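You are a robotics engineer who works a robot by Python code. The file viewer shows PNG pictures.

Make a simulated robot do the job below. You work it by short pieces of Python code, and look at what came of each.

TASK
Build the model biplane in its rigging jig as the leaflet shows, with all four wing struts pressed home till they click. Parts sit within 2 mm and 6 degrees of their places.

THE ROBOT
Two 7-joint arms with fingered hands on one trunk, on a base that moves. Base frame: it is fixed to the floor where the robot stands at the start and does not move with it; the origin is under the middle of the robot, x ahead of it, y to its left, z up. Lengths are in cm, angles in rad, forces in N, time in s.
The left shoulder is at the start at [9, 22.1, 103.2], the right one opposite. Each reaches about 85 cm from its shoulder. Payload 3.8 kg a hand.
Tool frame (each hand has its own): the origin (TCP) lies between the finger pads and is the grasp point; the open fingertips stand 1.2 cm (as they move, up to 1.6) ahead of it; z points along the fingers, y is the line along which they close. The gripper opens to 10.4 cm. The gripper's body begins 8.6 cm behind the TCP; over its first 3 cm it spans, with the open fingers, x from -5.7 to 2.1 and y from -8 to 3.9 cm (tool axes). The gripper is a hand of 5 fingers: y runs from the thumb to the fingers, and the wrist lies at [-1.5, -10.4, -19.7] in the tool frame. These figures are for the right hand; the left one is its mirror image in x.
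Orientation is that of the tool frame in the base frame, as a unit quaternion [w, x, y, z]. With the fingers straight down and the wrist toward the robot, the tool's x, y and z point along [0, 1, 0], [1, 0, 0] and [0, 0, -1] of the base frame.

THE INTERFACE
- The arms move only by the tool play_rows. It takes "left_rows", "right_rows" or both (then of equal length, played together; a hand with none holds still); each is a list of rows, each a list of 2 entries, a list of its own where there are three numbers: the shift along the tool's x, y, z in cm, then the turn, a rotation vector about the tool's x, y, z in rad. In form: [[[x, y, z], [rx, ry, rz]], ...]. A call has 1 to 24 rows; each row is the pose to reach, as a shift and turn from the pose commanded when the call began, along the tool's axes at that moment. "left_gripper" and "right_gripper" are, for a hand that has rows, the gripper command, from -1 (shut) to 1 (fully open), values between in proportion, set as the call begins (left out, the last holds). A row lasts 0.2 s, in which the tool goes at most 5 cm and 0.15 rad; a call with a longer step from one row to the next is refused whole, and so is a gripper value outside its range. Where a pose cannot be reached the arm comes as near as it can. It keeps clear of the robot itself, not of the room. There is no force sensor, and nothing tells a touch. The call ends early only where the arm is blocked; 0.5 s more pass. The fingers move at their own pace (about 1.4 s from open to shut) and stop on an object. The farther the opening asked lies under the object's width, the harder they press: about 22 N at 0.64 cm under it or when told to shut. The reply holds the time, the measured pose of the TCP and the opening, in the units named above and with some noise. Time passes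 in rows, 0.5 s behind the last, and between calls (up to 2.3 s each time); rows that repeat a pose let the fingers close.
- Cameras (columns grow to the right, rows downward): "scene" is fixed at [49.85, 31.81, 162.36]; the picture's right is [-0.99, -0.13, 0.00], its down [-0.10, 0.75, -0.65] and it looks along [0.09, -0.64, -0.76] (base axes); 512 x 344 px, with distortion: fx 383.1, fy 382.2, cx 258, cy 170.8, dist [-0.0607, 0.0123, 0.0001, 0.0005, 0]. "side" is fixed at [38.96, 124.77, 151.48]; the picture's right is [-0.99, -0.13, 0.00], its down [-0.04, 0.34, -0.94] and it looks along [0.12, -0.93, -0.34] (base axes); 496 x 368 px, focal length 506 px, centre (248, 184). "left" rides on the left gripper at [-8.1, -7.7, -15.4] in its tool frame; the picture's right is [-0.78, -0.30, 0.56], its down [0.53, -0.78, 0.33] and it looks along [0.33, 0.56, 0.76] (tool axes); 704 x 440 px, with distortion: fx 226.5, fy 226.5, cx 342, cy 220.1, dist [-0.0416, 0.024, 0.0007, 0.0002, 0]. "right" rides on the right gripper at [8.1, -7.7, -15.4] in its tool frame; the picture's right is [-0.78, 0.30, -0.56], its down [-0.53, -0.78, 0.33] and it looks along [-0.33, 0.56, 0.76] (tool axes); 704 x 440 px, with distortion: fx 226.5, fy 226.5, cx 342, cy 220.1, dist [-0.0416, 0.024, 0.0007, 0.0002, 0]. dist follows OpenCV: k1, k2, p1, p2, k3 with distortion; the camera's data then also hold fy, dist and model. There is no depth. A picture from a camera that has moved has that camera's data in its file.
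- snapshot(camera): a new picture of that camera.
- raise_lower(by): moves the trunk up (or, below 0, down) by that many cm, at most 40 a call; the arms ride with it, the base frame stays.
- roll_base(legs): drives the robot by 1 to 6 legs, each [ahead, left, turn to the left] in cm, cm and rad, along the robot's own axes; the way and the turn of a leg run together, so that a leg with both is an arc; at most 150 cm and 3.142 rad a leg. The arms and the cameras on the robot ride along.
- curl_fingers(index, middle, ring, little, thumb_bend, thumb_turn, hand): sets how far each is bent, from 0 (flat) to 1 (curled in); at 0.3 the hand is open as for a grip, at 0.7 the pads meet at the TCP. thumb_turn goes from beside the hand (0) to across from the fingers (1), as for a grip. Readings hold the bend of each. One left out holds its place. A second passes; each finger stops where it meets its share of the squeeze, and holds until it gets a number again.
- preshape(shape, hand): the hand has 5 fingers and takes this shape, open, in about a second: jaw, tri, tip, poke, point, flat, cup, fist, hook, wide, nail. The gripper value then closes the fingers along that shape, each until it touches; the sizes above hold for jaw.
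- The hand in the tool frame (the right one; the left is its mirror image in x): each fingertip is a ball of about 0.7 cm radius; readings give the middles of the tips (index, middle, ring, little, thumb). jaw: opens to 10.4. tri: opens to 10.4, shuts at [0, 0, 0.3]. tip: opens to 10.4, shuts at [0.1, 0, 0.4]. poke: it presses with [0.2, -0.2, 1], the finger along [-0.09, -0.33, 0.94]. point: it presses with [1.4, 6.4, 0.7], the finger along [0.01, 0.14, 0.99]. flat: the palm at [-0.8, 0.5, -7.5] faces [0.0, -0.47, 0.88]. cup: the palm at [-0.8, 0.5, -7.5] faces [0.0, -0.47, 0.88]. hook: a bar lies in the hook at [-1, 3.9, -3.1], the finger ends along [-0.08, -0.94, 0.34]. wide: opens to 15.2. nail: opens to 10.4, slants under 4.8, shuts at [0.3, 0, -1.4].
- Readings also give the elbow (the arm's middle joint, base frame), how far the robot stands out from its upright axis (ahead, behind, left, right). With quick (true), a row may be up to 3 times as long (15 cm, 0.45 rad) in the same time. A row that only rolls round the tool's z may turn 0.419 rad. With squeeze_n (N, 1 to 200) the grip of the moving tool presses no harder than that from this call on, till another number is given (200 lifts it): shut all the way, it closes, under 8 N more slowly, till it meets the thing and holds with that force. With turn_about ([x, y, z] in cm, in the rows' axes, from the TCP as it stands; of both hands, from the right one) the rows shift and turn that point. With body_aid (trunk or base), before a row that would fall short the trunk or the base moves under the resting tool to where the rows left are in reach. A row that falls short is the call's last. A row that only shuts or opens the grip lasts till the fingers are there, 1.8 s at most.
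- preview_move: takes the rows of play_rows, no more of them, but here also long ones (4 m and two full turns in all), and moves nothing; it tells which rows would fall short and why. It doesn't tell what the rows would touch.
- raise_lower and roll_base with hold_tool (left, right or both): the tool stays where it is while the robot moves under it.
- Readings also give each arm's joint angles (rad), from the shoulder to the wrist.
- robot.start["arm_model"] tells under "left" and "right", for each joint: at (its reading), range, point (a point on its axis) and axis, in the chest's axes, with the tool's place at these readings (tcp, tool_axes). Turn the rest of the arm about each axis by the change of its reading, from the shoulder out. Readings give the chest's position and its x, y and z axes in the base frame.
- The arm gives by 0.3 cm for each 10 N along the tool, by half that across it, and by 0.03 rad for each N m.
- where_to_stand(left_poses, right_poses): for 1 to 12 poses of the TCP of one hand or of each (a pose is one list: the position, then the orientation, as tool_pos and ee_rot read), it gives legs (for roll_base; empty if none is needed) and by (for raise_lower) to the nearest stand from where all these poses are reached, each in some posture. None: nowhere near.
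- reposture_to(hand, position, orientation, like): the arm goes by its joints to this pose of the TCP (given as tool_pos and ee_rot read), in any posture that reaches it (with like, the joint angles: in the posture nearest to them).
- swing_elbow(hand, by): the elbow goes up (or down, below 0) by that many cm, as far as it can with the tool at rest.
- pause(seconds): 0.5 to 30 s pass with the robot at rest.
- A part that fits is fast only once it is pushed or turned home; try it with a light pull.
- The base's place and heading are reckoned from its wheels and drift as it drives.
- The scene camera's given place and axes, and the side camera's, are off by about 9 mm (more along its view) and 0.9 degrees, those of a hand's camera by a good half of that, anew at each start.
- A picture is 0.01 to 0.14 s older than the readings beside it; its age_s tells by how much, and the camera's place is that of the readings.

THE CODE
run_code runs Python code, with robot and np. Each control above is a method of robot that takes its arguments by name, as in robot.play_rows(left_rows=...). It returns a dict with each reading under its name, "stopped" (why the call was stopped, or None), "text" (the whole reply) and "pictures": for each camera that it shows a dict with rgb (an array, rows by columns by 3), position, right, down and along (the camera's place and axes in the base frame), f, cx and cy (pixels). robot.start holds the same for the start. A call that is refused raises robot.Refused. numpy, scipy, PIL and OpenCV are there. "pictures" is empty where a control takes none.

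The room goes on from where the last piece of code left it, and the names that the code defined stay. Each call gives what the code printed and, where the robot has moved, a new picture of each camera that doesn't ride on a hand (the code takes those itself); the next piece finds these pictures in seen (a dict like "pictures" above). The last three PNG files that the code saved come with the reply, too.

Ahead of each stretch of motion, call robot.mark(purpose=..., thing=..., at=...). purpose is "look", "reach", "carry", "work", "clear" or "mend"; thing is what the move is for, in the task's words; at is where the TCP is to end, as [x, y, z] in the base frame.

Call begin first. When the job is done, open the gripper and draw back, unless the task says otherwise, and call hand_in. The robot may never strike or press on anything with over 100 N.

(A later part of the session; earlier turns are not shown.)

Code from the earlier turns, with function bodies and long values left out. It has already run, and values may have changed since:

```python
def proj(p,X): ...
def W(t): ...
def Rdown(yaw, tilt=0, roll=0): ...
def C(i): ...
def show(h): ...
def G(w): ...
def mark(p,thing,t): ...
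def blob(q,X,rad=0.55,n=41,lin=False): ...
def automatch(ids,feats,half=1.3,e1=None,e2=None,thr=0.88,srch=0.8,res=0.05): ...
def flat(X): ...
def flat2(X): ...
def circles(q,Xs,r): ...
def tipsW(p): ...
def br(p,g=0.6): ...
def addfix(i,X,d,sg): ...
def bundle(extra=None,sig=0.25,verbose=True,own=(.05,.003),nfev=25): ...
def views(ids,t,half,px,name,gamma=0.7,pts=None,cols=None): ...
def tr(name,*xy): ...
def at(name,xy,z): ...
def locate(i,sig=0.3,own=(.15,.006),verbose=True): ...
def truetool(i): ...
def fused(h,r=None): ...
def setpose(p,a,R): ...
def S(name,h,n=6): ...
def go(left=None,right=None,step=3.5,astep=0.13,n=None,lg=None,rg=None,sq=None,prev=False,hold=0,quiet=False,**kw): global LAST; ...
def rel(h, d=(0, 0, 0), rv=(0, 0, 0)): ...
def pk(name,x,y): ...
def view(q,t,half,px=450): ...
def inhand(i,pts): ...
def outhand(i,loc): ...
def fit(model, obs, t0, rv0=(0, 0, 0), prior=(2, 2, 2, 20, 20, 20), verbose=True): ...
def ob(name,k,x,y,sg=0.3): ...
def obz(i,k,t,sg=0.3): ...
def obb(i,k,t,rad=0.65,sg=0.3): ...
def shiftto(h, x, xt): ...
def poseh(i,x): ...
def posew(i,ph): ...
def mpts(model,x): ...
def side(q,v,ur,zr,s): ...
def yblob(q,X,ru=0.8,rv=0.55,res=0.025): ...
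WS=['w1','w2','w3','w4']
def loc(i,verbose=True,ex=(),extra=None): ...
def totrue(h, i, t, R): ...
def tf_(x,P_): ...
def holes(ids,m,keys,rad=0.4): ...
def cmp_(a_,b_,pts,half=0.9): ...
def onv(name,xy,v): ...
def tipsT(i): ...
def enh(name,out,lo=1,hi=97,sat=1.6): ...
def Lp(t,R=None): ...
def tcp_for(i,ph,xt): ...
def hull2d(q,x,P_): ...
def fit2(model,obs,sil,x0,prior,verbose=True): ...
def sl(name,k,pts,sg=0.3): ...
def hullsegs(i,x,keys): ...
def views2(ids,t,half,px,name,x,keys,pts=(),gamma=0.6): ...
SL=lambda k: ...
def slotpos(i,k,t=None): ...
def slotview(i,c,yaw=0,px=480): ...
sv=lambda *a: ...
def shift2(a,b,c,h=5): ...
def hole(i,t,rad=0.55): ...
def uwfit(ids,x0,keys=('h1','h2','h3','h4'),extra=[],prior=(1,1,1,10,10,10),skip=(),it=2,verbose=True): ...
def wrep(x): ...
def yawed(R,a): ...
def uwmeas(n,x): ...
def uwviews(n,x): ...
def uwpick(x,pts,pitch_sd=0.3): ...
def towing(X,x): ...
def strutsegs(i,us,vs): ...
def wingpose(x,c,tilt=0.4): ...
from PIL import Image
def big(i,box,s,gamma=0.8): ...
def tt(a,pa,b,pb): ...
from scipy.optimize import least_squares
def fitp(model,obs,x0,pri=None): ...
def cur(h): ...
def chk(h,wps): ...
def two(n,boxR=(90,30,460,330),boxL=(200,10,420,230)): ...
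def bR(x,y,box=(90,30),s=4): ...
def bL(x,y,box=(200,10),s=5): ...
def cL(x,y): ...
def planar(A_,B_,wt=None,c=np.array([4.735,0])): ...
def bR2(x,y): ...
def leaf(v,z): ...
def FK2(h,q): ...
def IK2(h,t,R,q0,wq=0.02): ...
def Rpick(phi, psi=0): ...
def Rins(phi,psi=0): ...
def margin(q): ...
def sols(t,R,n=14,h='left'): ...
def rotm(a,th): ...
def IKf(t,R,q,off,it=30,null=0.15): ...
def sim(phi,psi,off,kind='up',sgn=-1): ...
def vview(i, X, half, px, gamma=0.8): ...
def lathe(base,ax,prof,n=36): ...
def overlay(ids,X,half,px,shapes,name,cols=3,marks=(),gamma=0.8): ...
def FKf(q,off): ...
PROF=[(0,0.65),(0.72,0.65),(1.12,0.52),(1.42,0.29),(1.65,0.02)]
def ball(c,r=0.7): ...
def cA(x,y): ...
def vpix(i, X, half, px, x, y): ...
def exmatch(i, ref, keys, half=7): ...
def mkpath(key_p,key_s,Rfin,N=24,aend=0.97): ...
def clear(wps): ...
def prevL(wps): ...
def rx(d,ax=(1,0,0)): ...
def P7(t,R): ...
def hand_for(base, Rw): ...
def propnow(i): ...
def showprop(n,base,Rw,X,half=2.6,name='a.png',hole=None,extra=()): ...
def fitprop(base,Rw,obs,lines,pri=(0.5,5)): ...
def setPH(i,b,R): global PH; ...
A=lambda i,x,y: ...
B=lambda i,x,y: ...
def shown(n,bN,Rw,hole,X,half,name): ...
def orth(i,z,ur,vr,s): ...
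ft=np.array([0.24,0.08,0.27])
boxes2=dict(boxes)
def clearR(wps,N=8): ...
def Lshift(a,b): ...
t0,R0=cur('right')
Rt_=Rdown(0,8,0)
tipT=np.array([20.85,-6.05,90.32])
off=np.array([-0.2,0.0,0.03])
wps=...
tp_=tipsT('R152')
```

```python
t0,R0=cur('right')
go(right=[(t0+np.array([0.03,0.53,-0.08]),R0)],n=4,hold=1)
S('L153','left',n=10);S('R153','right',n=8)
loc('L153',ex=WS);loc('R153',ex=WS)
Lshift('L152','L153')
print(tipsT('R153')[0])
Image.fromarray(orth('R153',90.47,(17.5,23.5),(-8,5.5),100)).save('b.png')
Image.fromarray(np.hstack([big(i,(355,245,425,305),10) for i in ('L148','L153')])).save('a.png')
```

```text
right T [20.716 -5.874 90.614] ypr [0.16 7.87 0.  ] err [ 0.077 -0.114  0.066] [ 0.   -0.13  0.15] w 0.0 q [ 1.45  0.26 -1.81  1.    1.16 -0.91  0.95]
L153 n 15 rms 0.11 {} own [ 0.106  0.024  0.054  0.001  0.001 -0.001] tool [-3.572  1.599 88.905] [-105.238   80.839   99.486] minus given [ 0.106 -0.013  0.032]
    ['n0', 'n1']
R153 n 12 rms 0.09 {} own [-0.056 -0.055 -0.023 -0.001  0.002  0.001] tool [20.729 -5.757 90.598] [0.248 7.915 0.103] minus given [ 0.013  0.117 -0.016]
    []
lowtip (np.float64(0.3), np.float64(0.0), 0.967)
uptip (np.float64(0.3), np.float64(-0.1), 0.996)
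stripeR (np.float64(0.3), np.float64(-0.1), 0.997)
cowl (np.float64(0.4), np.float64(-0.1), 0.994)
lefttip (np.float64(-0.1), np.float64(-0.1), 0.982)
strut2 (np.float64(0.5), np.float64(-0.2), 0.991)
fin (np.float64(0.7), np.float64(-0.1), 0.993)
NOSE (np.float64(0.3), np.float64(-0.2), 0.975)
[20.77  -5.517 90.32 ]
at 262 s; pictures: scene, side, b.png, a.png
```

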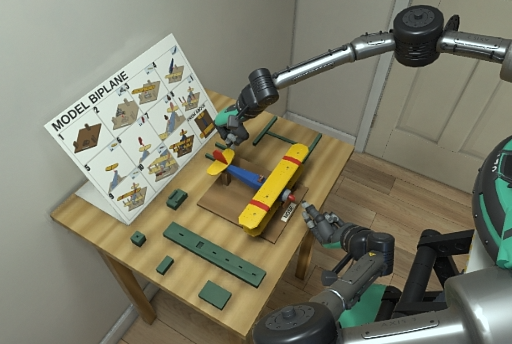

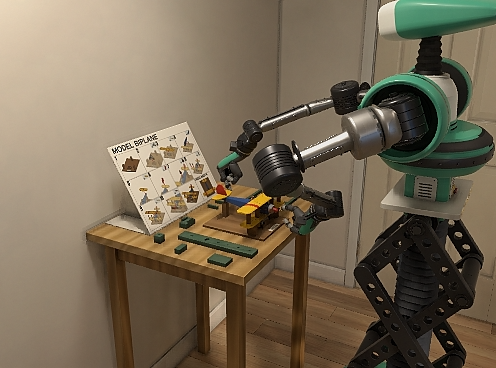

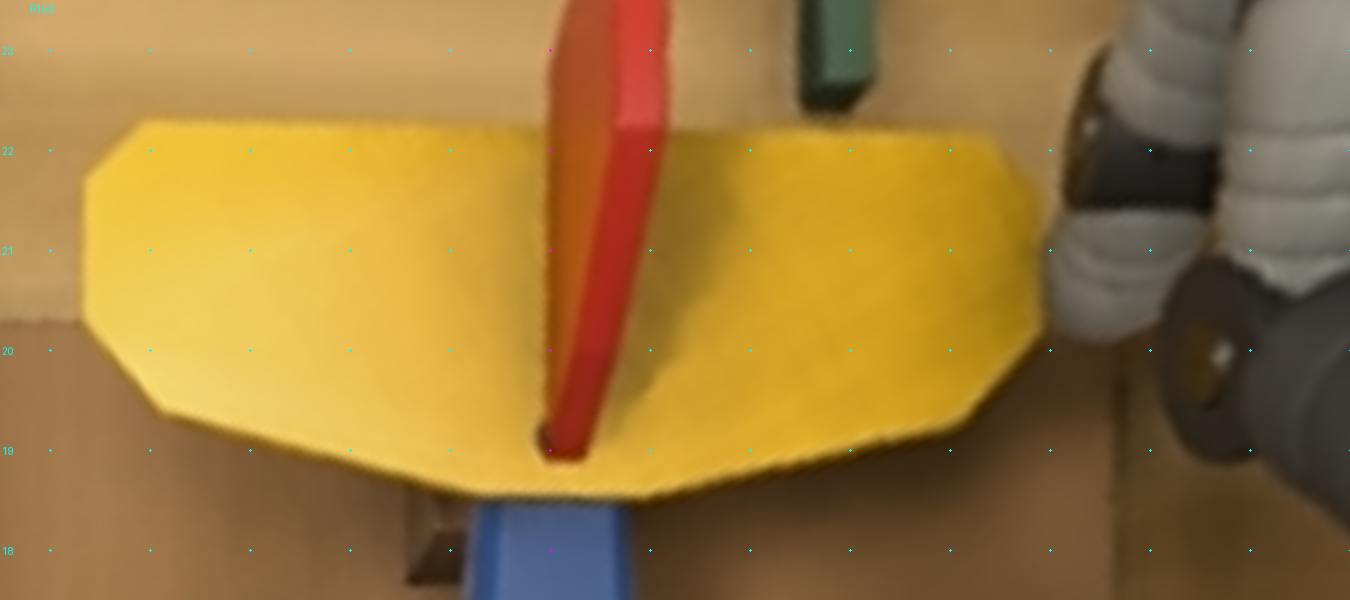

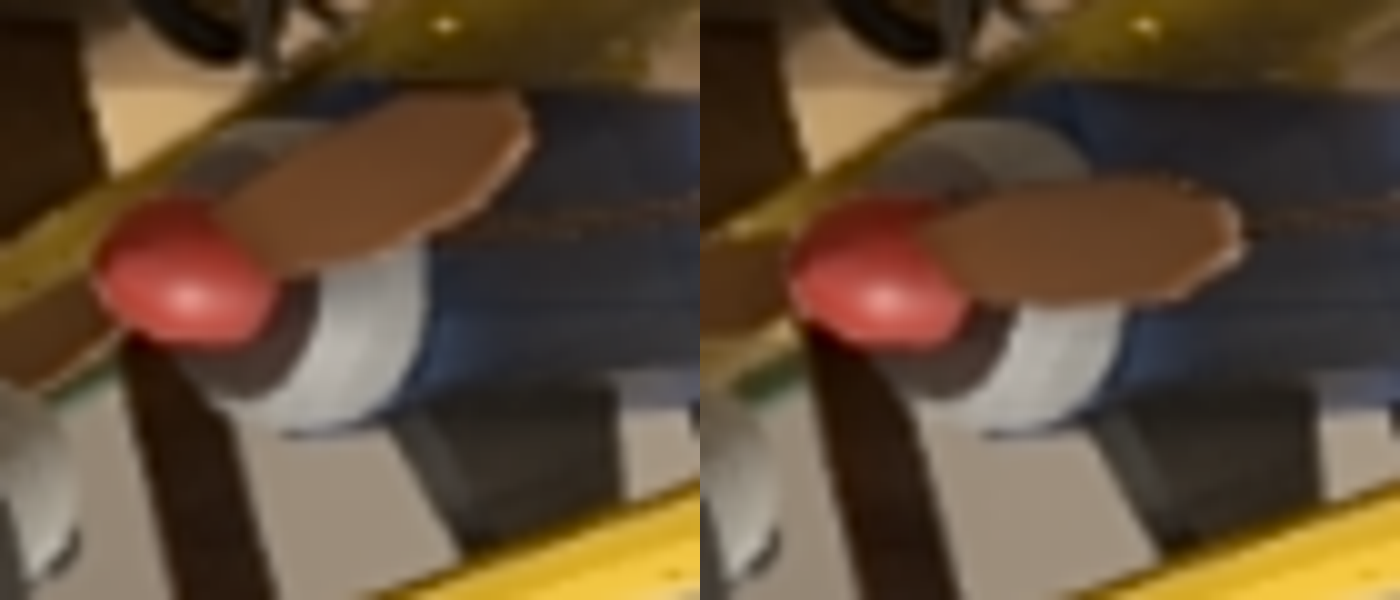

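```python
t0,R0=cur('right')
go(right=[(t0+np.array([0.0,0.09,0.0]),R0)],n=2,hold=1)
S('L154','left',n=10);S('R154','right',n=8)
loc('L154',ex=WS);loc('R154',ex=WS)
Lshift('L152','L154')
Image.fromarray(orth('R154',90.47,(17.5,23.5),(-8,5.5),100)).save('b.png')
Image.fromarray(np.vstack([np.hstack([big(i,(345,245,415,305),6) for i in r]) for r in (('L149','L150','L151'),('L152','L153','L154'))])).save('a.png')
```

```text
right T [20.798 -5.703 90.675] ypr [0.2  7.83 0.08] err [ 0.159 -0.033  0.127] [ 0.08 -0.17  0.19] w 0.0 q [ 1.45  0.26 -1.81  0.99  1.16 -0.91  0.95]
L154 n 15 rms 0.11 {} own [ 0.108  0.026  0.054  0.001  0.001 -0.001] tool [-3.571  1.604 88.906] [-105.232   80.842   99.485] minus given [ 0.109 -0.012  0.034]
    ['n0', 'n1']
R154 n 12 rms 0.08 {} own [-0.076 -0.004 -0.021  0.     0.001  0.001] tool [20.756 -5.62  90.645] [0.262 7.882 0.112] minus given [-0.042  0.083 -0.03 ]
    []
lowtip (np.float64(0.3), np.float64(-0.1), 0.975)
uptip (np.float64(0.1), np.float64(0.0), 0.997)
stripeR (np.float64(0.2), np.float64(-0.1), 0.997)
cowl (np.float64(0.1), np.float64(0.0), 0.996)
lefttip (np.float64(-0.1), np.float64(-0.1), 0.984)
strut2 (np.float64(0.3), np.float64(-0.2), 0.993)
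fin (np.float64(1.7), np.float64(-0.4), 0.969)
NOSE (np.float64(0.3), np.float64(-0.2), 0.98)
at 263 s; pictures: scene, side, b.png, a.png
```

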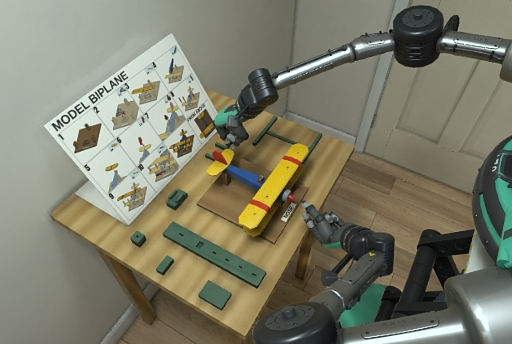

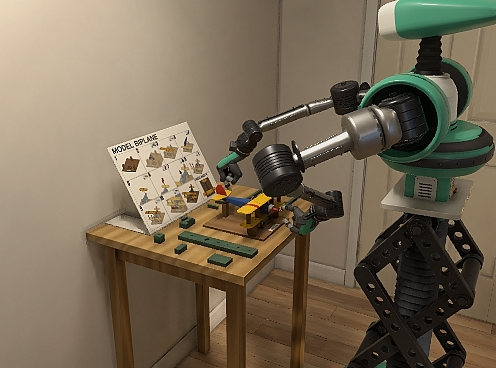

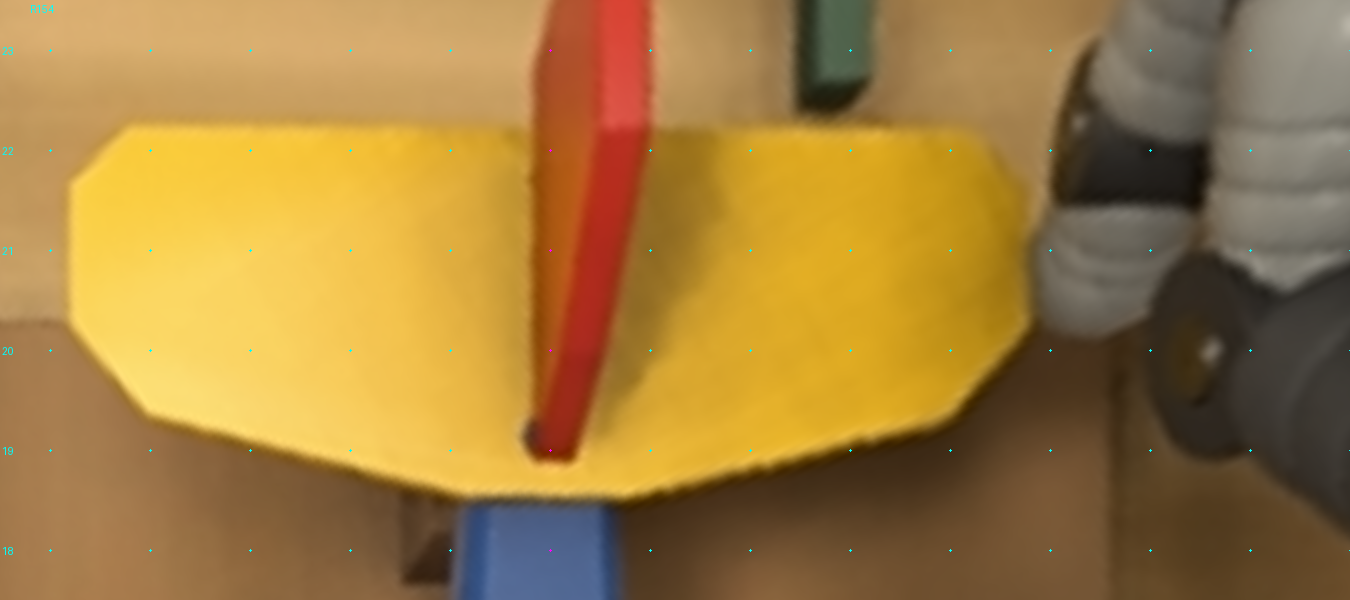

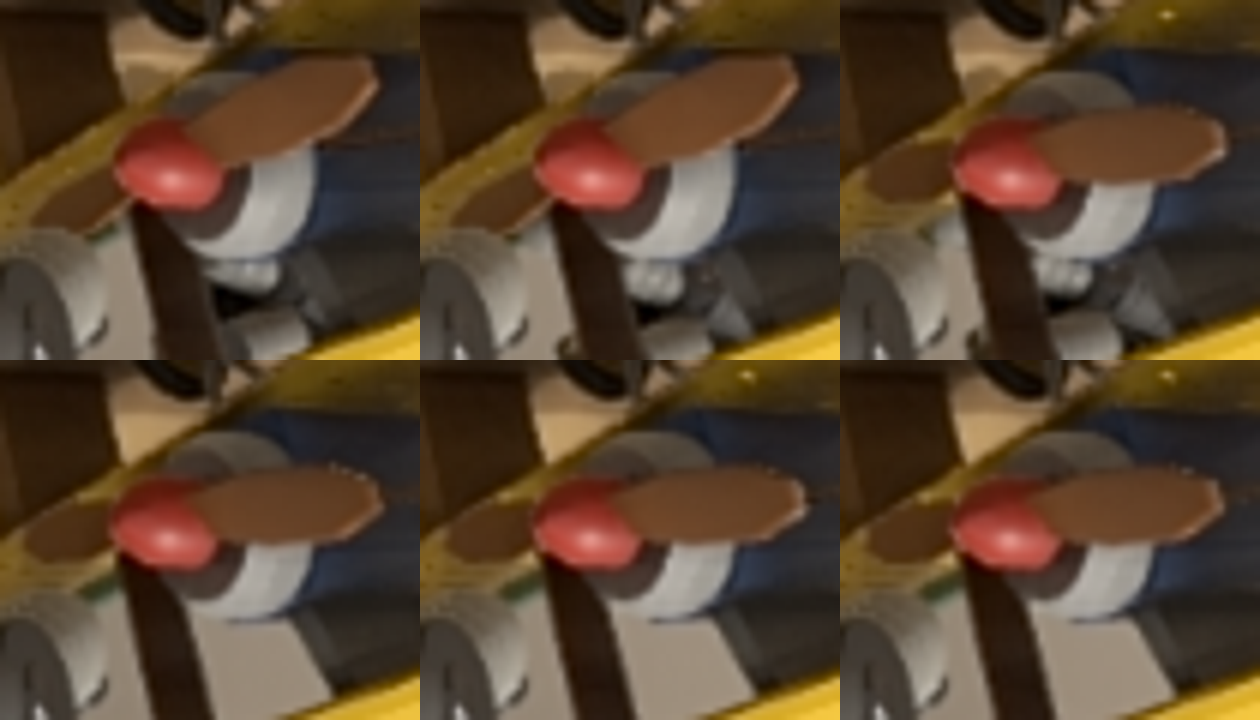

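```python
def bladeang(i,px,sign=1,u0=1.15,c=(0.0,89.0)):
    # angle about the shaft of a blade tip seen at pixel px (sign +1: left blade)
    f=lambda a:np.ravel(proj(C(i),W(np.array([u0+a[1],c[0]+sign*4.16*np.cos(a[0]),c[1]+sign*4.16*np.sin(a[0])]))))-px
    s=least_squares(lambda a:np.r_[f(a),a[1]/0.15*0.5],[0.1,0]); return np.round(np.degrees(s.x[0]),1),np.round(s.x[1],2),np.round(s.fun[:2],1)
Xb=np.array([1.0,0.05,89.0])
overlay(['L154','L148'],Xb,5.0,700,[lathe(np.array([1.53,0.0,89.0]),[-1,0,0],PROF)],'a.png',cols=2,marks=[(1.15,s*4.16*np.cos(a),89+s*4.16*np.sin(a)) for a in np.radians([0,5,10,15,20]) for s in (1,-1)])
tr_,Rr=cur('right'); tl_,Rl=cur('left')
print(np.round(Rl,2),tl_,truetool('L154')[0])
print(tipsT('L154'))
```

```text
[[-0.41 -0.04  0.91]
 [-0.9  -0.15 -0.41]
 [ 0.16 -0.99  0.02]] [-3.715  1.423 89.151] [ 45.282 -20.146  88.906]
[[ -3.307   1.053  86.651]
 [ -8.254   2.808  89.201]
 [ -9.681   1.776  89.857]
 [-10.683   0.97   90.065]
 [ -3.228   1.901  91.256]]
at 263 s; pictures: a.png
```

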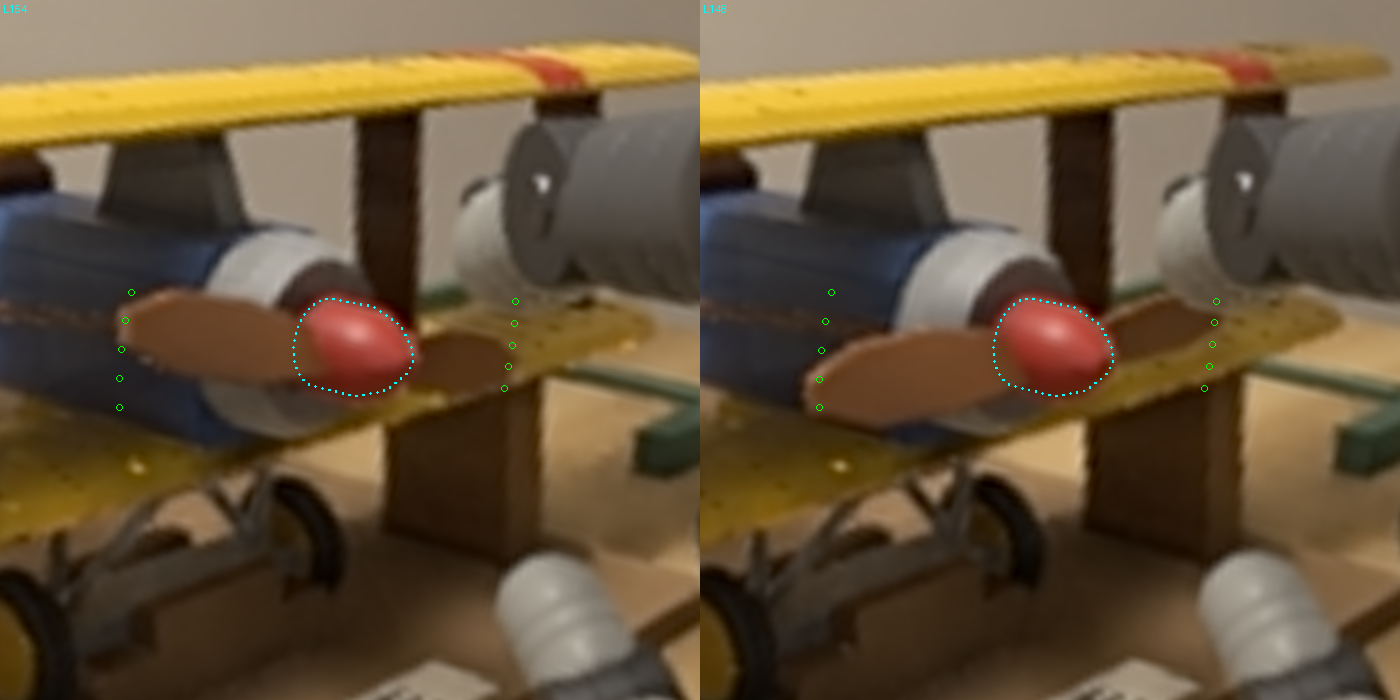

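```python
wr=[(tr_+np.array([0,-1.2,0.4]),Rr),(np.array([18,-9,96.5]),Rdown(0,4,0)),(np.array([6,-10,99.0]),Rdown(0,0,0))]
wl=[(np.array([-3.4,3.0,92.6]),Rl),(np.array([-1.2,3.57,93.8]),Rl),(np.array([0.72,3.57,93.85]),Rl)]
print(clearR(wr)); print(prevL(wl+[(wl[-1][0]+[0,0,-1.3],Rl)]))
go(left=wl,right=wr,step=2.2,astep=0.12,prev=True)
```

```text
{'fus': (2.8, np.float64(0.12), 3), 'fin': (3.6, np.float64(0.12), 9), 'tp': (-0.1, np.float64(0.12), 1)}
every row is in reach
12 every row is in reach
at 263 s; pictures: scene, side
```

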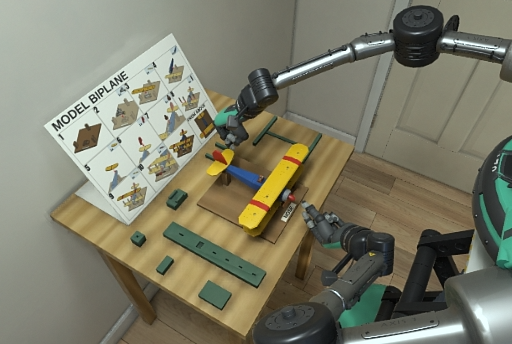

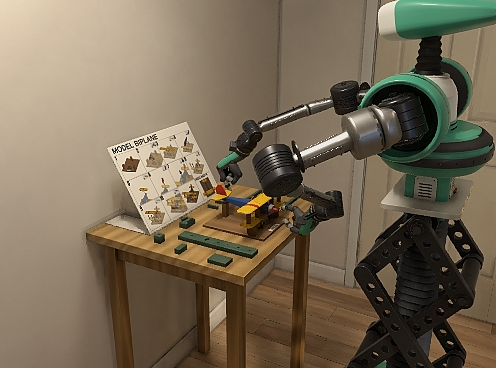

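```python
mark('mend','propeller: level its blades again',wl[-1][0])
go(left=wl,right=wr,step=2.2,astep=0.12,hold=1)
S('L155','left',n=10);S('R155','right',n=10)
loc('L155',ex=WS);loc('R155',ex=WS)
def showblade(n,X=np.array([1.0,0.8,89.3]),angs=(-5,0,5,10,15)):
    tp_=tipsT('L%d'%n); print('index',np.round(tp_[0],2))
    overlay(['L%d'%n,'R%d'%n],X,5.2,700,[lathe(np.array([1.53,0.0,89.0]),[-1,0,0],PROF),ball(tp_[0],0.62)],'a.png',cols=2,marks=[(1.15,s*4.16*np.cos(a),89+s*4.16*np.sin(a)) for a in np.radians(angs) for s in (1,-1)])
showblade(155)
Image.fromarray(np.vstack([orth('R155',92.63,(2,8.5),(-12,15),52)])).save('b.png')
```

```text
left T [ 0.764  3.645 93.446] ypr [-106.03   80.74   98.59] err [ 0.044  0.075 -0.404] [-0.05 -0.05 -0.25] w 3.15 q [ 1.37  0.74 -2.17  2.16 -0.2  -0.93 -1.19]
right T [  5.867 -10.035  99.082] ypr [-0.18 -0.22  0.2 ] err [-0.133 -0.035  0.082] [ 0.2  -0.22 -0.18] w 0.0 q [ 1.64  0.79 -1.87  2.02  0.8  -1.16  1.47]
L155 n 21 rms 0.10 {} own [ 0.134  0.066 -0.007  0.001 -0.001 -0.002] tool [ 0.893  3.686 93.55 ] [-105.269   80.791   99.369] minus given [0.129 0.041 0.105]
    []
R155 n 21 rms 0.06 {} own [-0.012 -0.042 -0.007 -0.001  0.     0.   ] tool [ 5.911 -9.986 99.096] [-0.113 -0.256  0.223] minus given [0.044 0.049 0.014]
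    []
index [ 1.16  3.13 91.3 ]
at 266 s; pictures: scene, side, a.png, b.png
```

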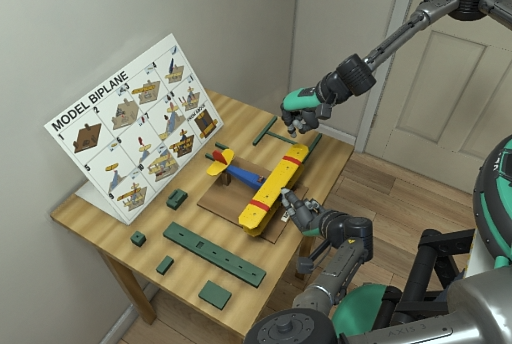

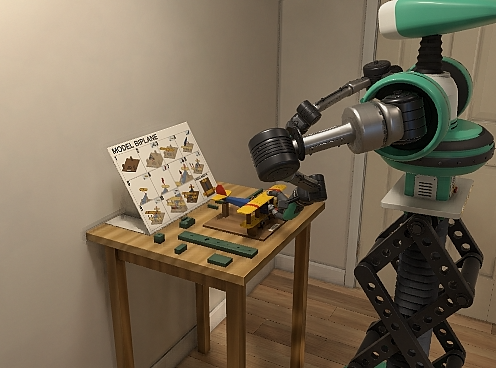

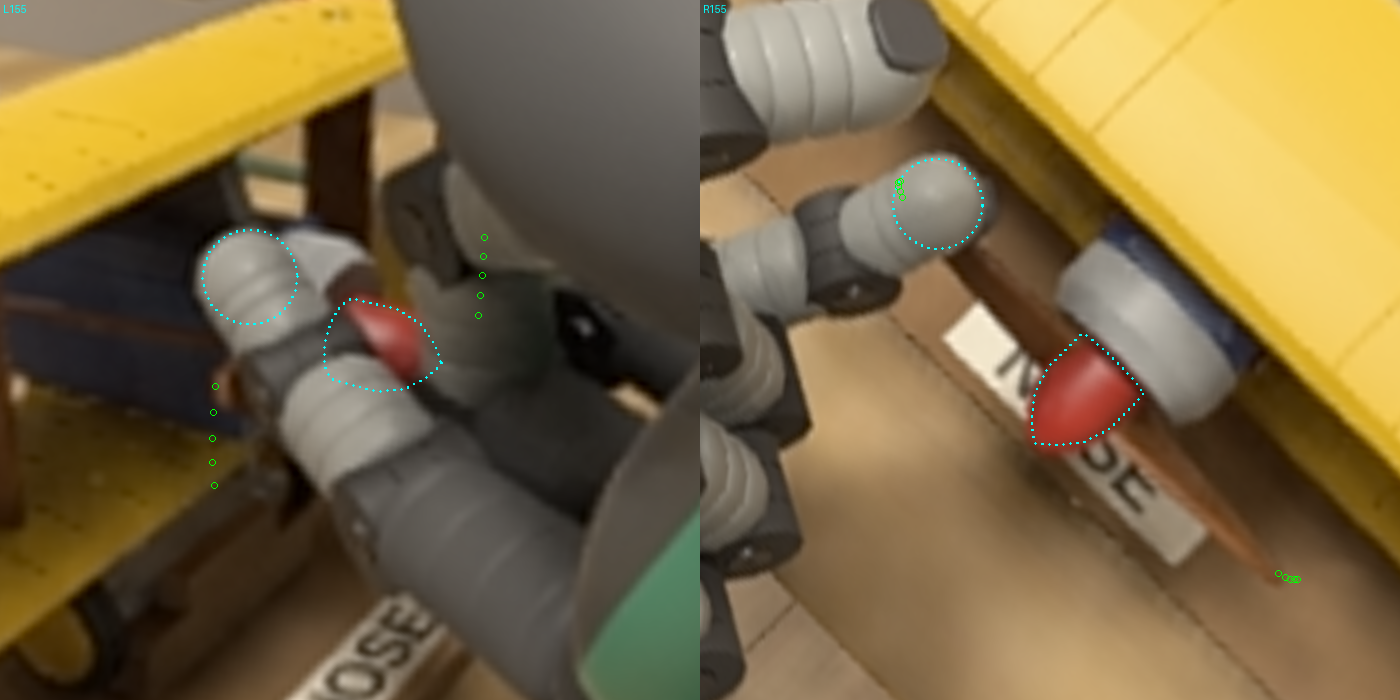

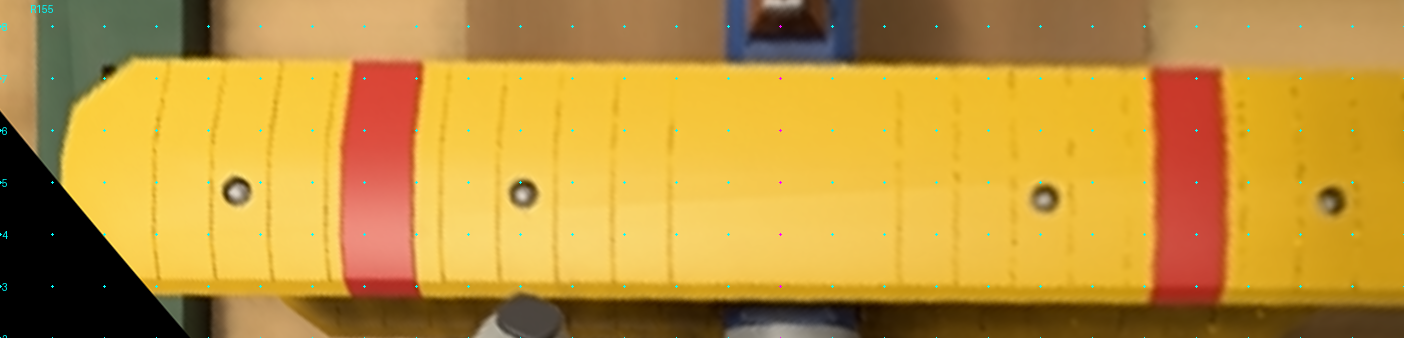

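```python
t0,R0=cur('left')
mark('work','propeller: level its blades',t0+np.array([0,0,-1.1]))
go(left=[(t0+np.array([0.0,0,-1.08]),R0)],n=5,hold=1)
S('L156','left',n=10);S('R156','right',n=6)
loc('L156',ex=WS);loc('R156',ex=WS)
showblade(156)
overlay(['L156','L155'],[1.15,3.6,89.3],2.2,700,[],'b.png',cols=2,marks=[(1.15,4.16*np.cos(a),89+4.16*np.sin(a)) for a in np.radians([-5,0,5,10,15])],gamma=0.6)
```

```text
left T [ 0.734  3.569 92.343] ypr [-105.49   80.84   99.15] err [ 0.014 -0.001 -0.427] [ 0.02 -0.16 -0.26] w 3.15 q [ 1.34  0.73 -2.17  2.13 -0.23 -0.93 -1.17]
L156 n 20 rms 0.11 {} own [ 0.093  0.037  0.005  0.001 -0.001 -0.   ] tool [ 0.827  3.595 92.402] [-105.192   80.83    99.435] minus given [0.093 0.027 0.059]
    []
R156 n 20 rms 0.07 {} own [-0.036 -0.027 -0.035 -0.001  0.002  0.001] tool [  5.863 -10.04   99.075] [-0.079 -0.235  0.239] minus given [0.005 0.091 0.004]
    []
index [ 1.09  3.04 90.15]
at 268 s; pictures: scene, side, a.png, b.png
```

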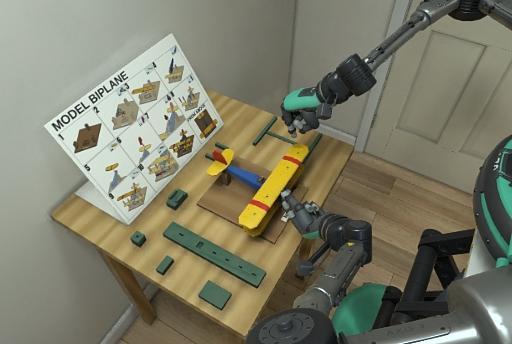

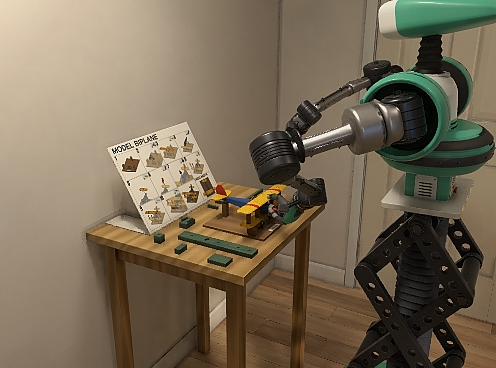

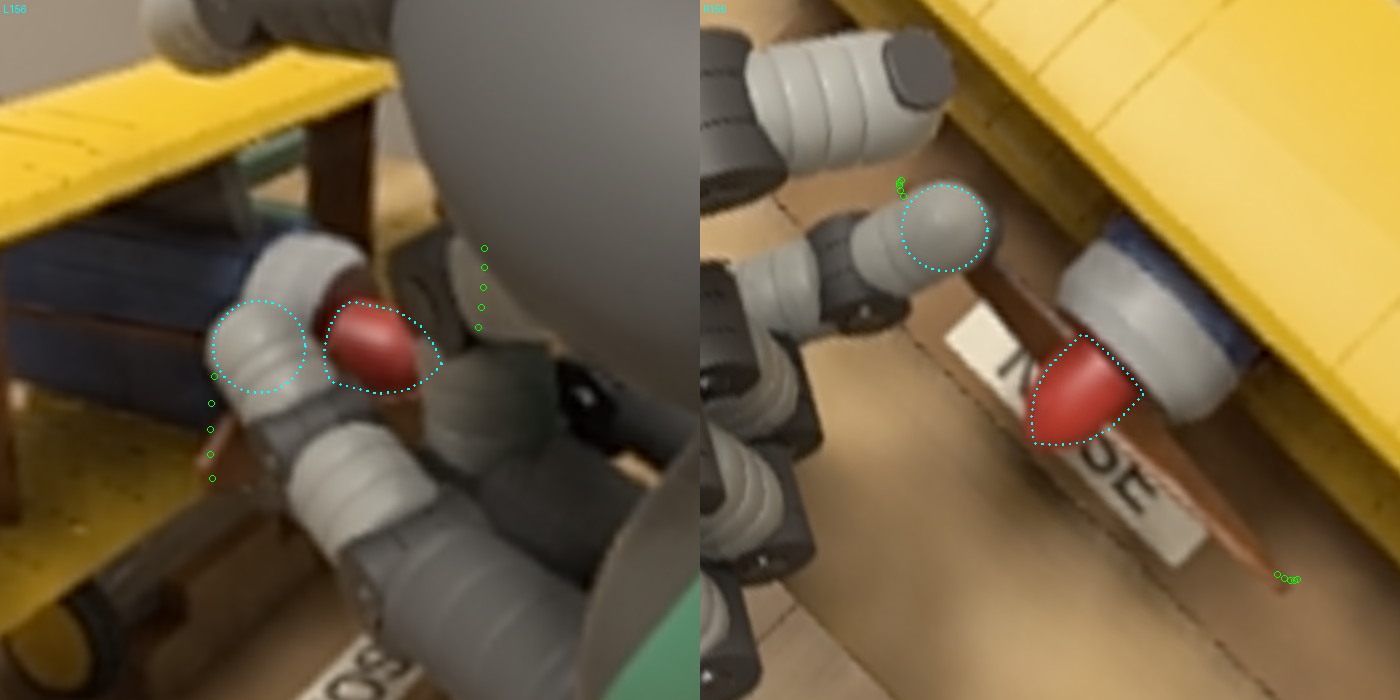

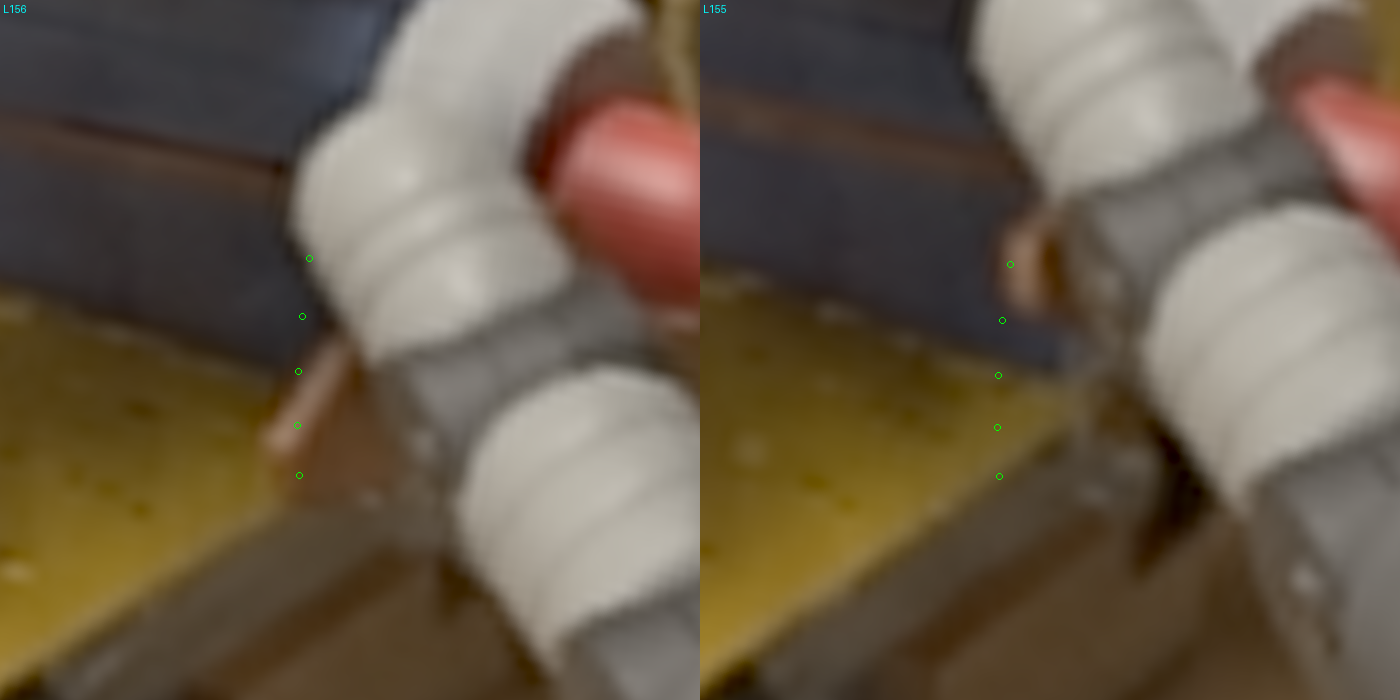

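```python
t0,R0=cur('left')
wl=[(t0+np.array([-0.15,0,0.8]),R0),(t0+np.array([-3.0,1.5,1.0]),R0),(np.array([-5.0,7.0,92.0]),R0)]
print(prevL(wl))
mark('clear','propeller',wl[-1][0])
go(left=wl[:1],n=3,quiet=True) if False else None
go(left=wl,step=0.8,hold=1)
S('L157','left',n=12);S('R157','right',n=12)
loc('L157',ex=WS);loc('R157',ex=WS)
showblade(157,np.array([1.0,0.05,89.0]),(-10,-5,0,5,10))
overlay(['L157','R157'],[1.2,0.0,89],2.2,700,[lathe(np.array([1.5,0.0,89.0]),[-1,0,0],PROF),lathe(np.array([1.5,0,89.0]),[1,0,0],[(0,1.18),(0.001,1.18)])],'b.png',cols=2)
```

```text
every row is in reach
left T [-4.92   7.033 91.565] ypr [-105.78   80.82   98.85] err [ 0.08   0.033 -0.435] [ 0.01 -0.11 -0.25] w 3.15 q [ 1.24  0.89 -2.21  2.27 -0.41 -0.98 -1.18]
L157 n 20 rms 0.11 {} own [ 0.133  0.063  0.029  0.001  0.    -0.001] tool [-4.787  7.037 91.655] [-105.341   80.781   99.324] minus given [0.132 0.004 0.09 ]
    []
R157 n 20 rms 0.06 {} own [-0.009 -0.04  -0.006 -0.001  0.001  0.   ] tool [  5.839 -10.005  99.101] [-0.129 -0.235  0.214] minus given [0.043 0.05  0.012]
    []
index [-4.52  6.48 89.4 ]
at 271 s; pictures: scene, side, a.png, b.png
```

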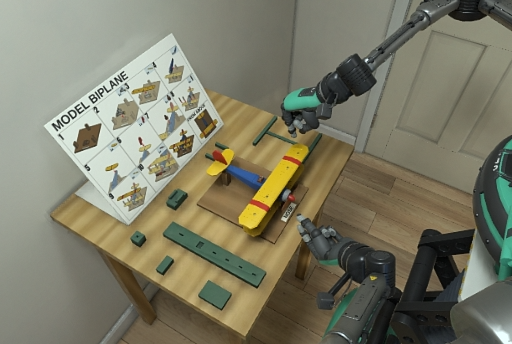

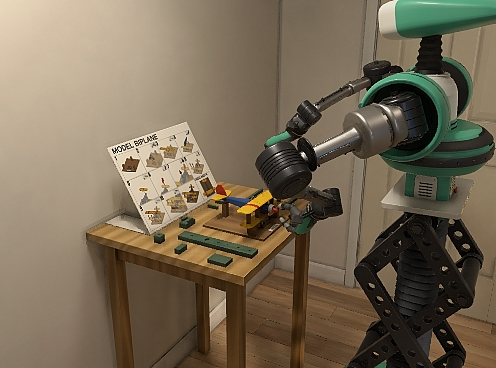

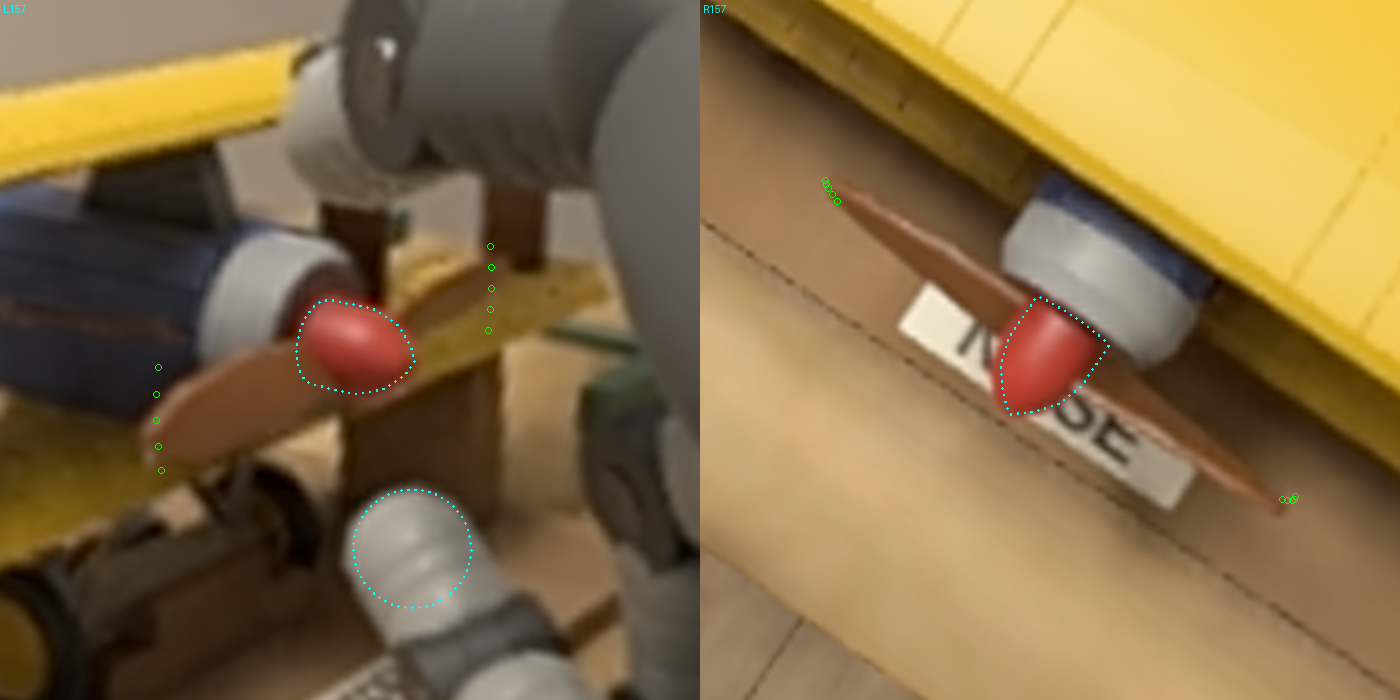

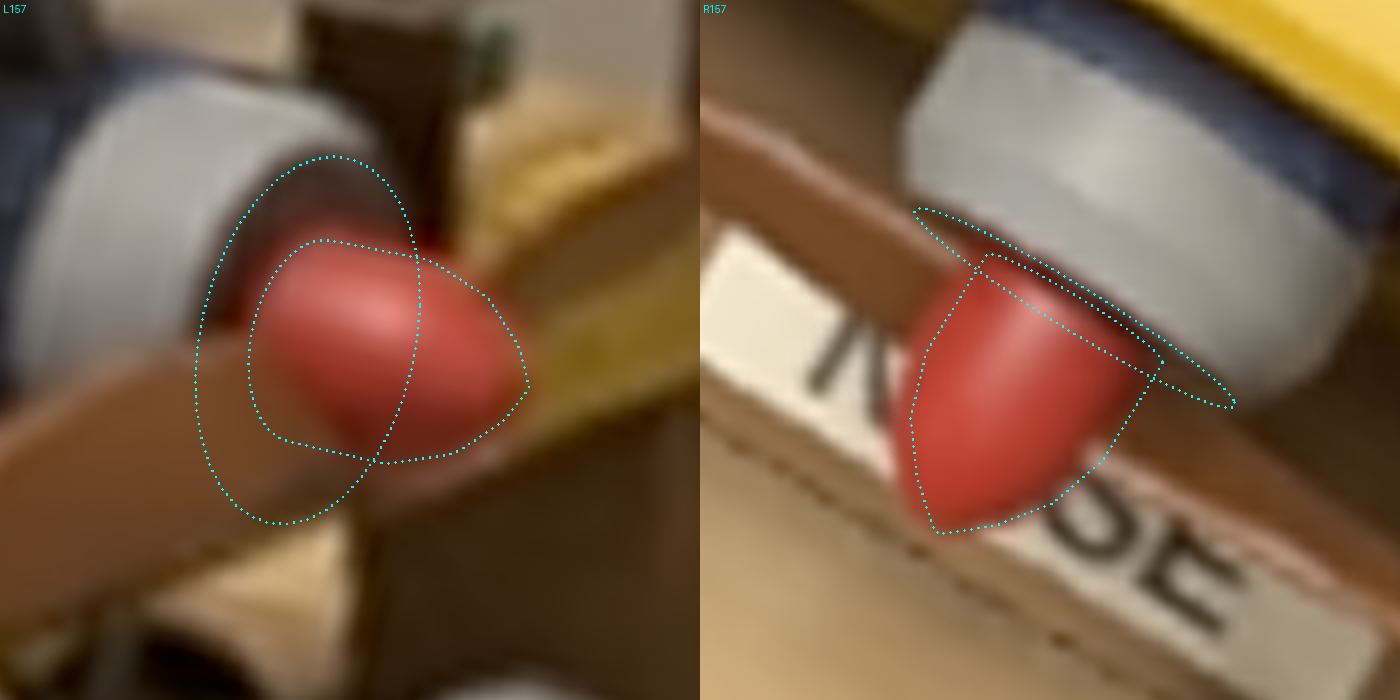

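```python
print(cur('left')); print(cur('right'))
```

```text
(array([-5.,  7., 92.]), array([[-0.409, -0.045,  0.911],
       [-0.899, -0.154, -0.411],
       [ 0.159, -0.987,  0.023]]))
(array([  6., -10.,  99.]), array([[-0.,  1.,  0.],
       [ 1.,  0.,  0.],
       [ 0.,  0., -1.]]))
at 271 s; pictures: none, as the robot has not moved
```

```python
S('L158','left',8); S('R158','right',8)
showblade(158,angs=(-10,-5,0,5))
from PIL import Image
r=robot.snapshot(camera='scene'); im=r['pictures']['scene']['rgb']
Image.fromarray(im).resize((1024,688),Image.LANCZOS).save('b.png')
```

```text
index [-4.66  6.48 89.31]
at 271 s; pictures: a.png, b.png
```

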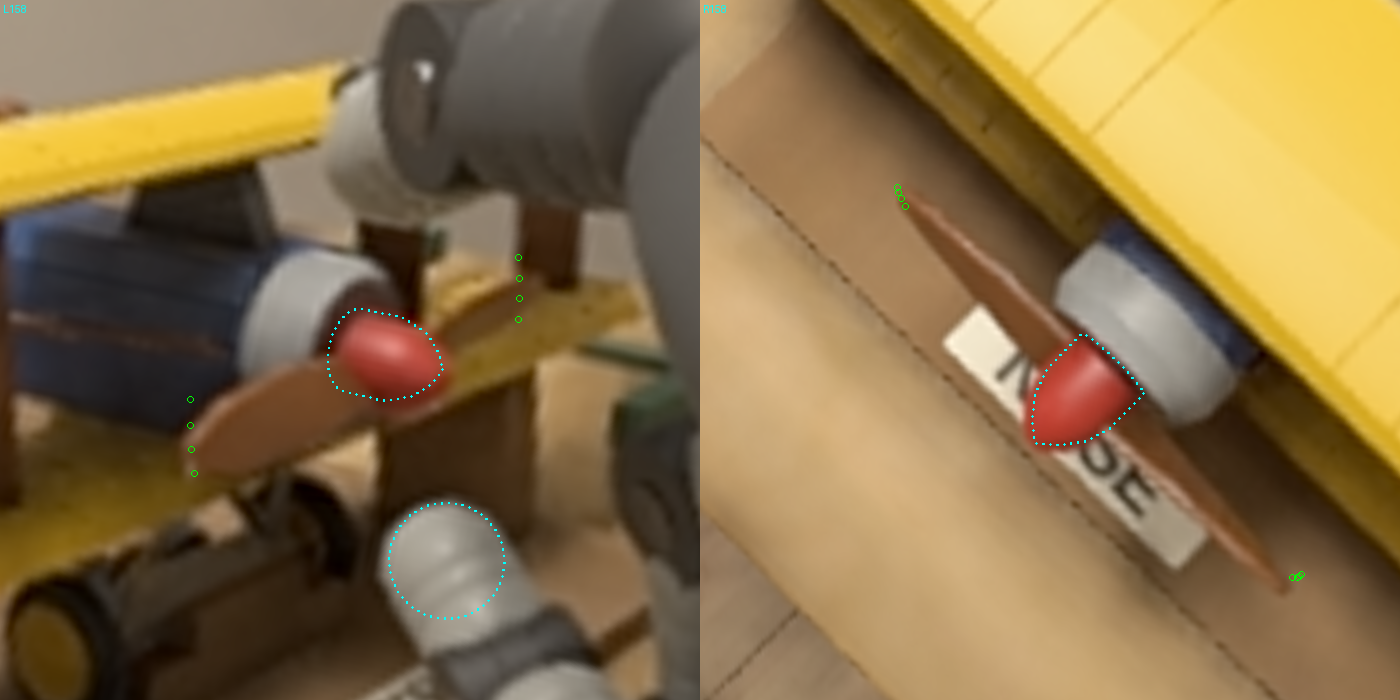

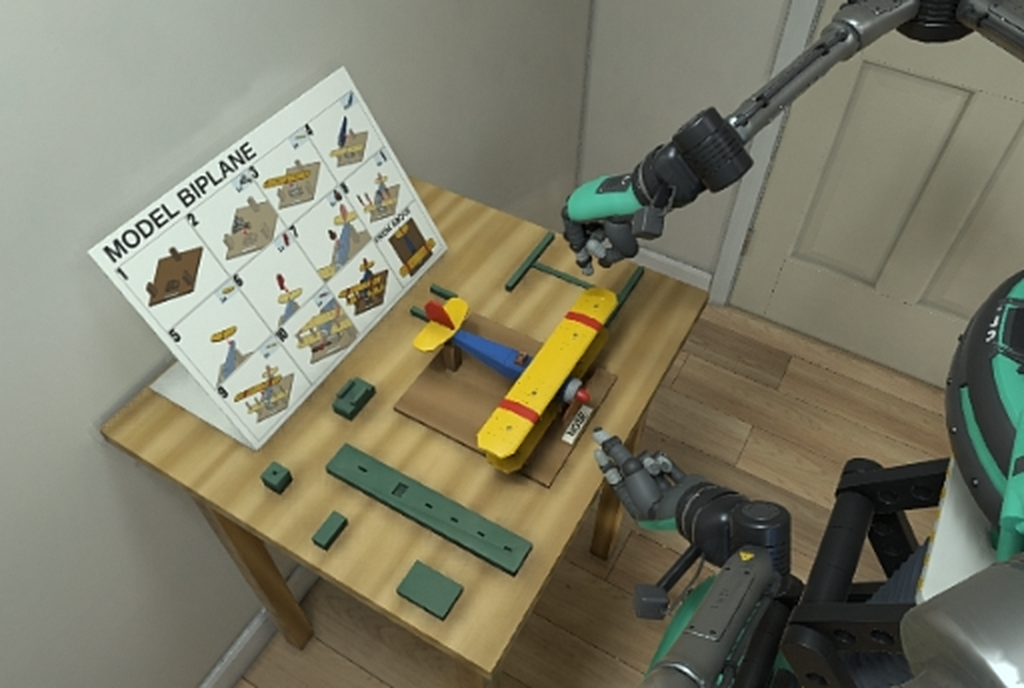

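```python
for i in ('L158','R158'):
    try: loc(i,ex=WS)
    except Exception as e: print(i,e)
showblade(158,angs=(-10,-5,0,5))
```

```text
L158 n 20 rms 0.11 {} own [ 0.133  0.063  0.029  0.001  0.    -0.001] tool [-4.787  7.037 91.655] [-105.342   80.782   99.324] minus given [0.133 0.004 0.09 ]
    []
R158 n 20 rms 0.06 {} own [-0.009 -0.04  -0.006 -0.001  0.001  0.   ] tool [  5.839 -10.005  99.101] [-0.129 -0.235  0.214] minus given [0.044 0.05  0.012]
    []
index [-4.52  6.48 89.4 ]
at 271 s; pictures: a.png
```

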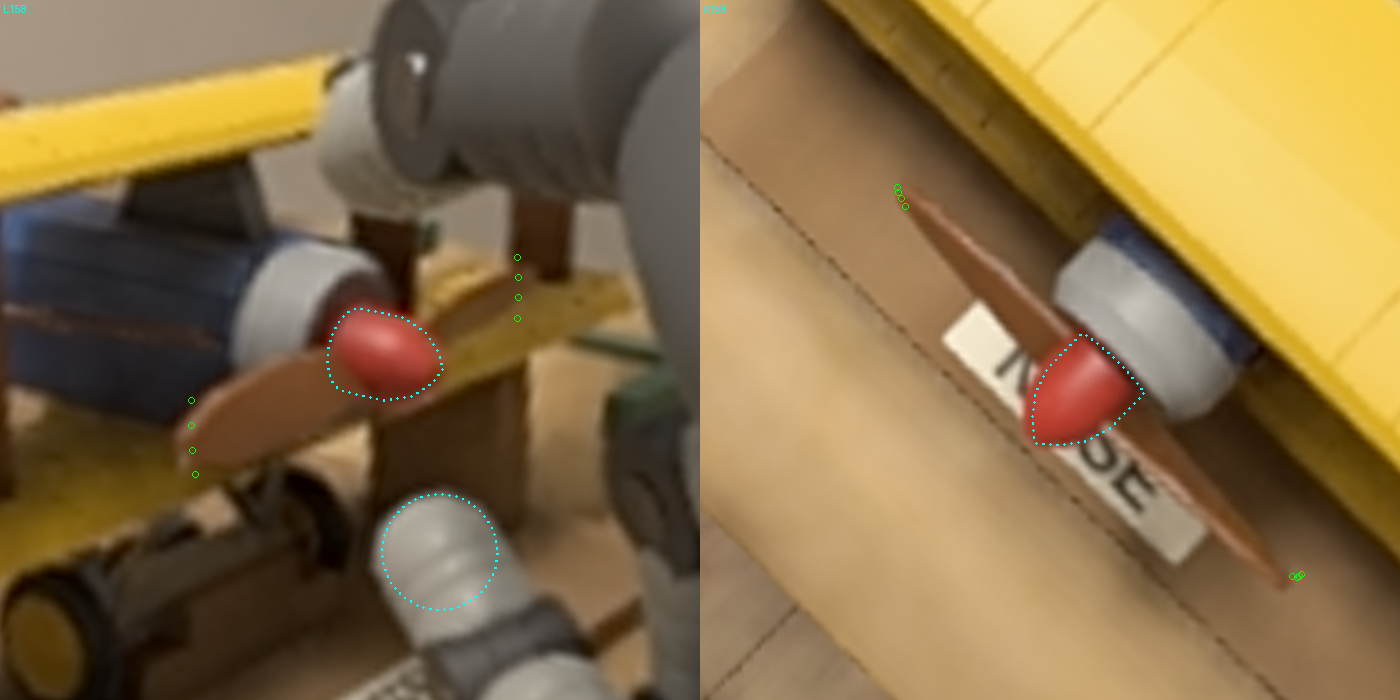

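```python
from PIL import ImageDraw
XL=np.array([1.15,4.0,88.75]); XR=np.array([1.0,-4.0,89.3])
tiles=[]
for X in (XL,XR):
    row=[]
    for i in ('L158','R158'):
        im,pr=vview(i,X,1.3,520,0.7); I=Image.fromarray(im); D=ImageDraw.Draw(I)
        for k in range(0,520,52):
            D.line([k,0,k,6],fill=(0,255,255)); D.line([0,k,6,k],fill=(0,255,255)); D.text((k+2,6),str(k),fill=(0,255,255)); D.text((8,k),str(k),fill=(0,255,255))
        row.append(np.array(I))
    tiles.append(np.hstack(row))
Image.fromarray(np.vstack(tiles)).save('a.png')
```

```text
at 271 s; pictures: a.png
```

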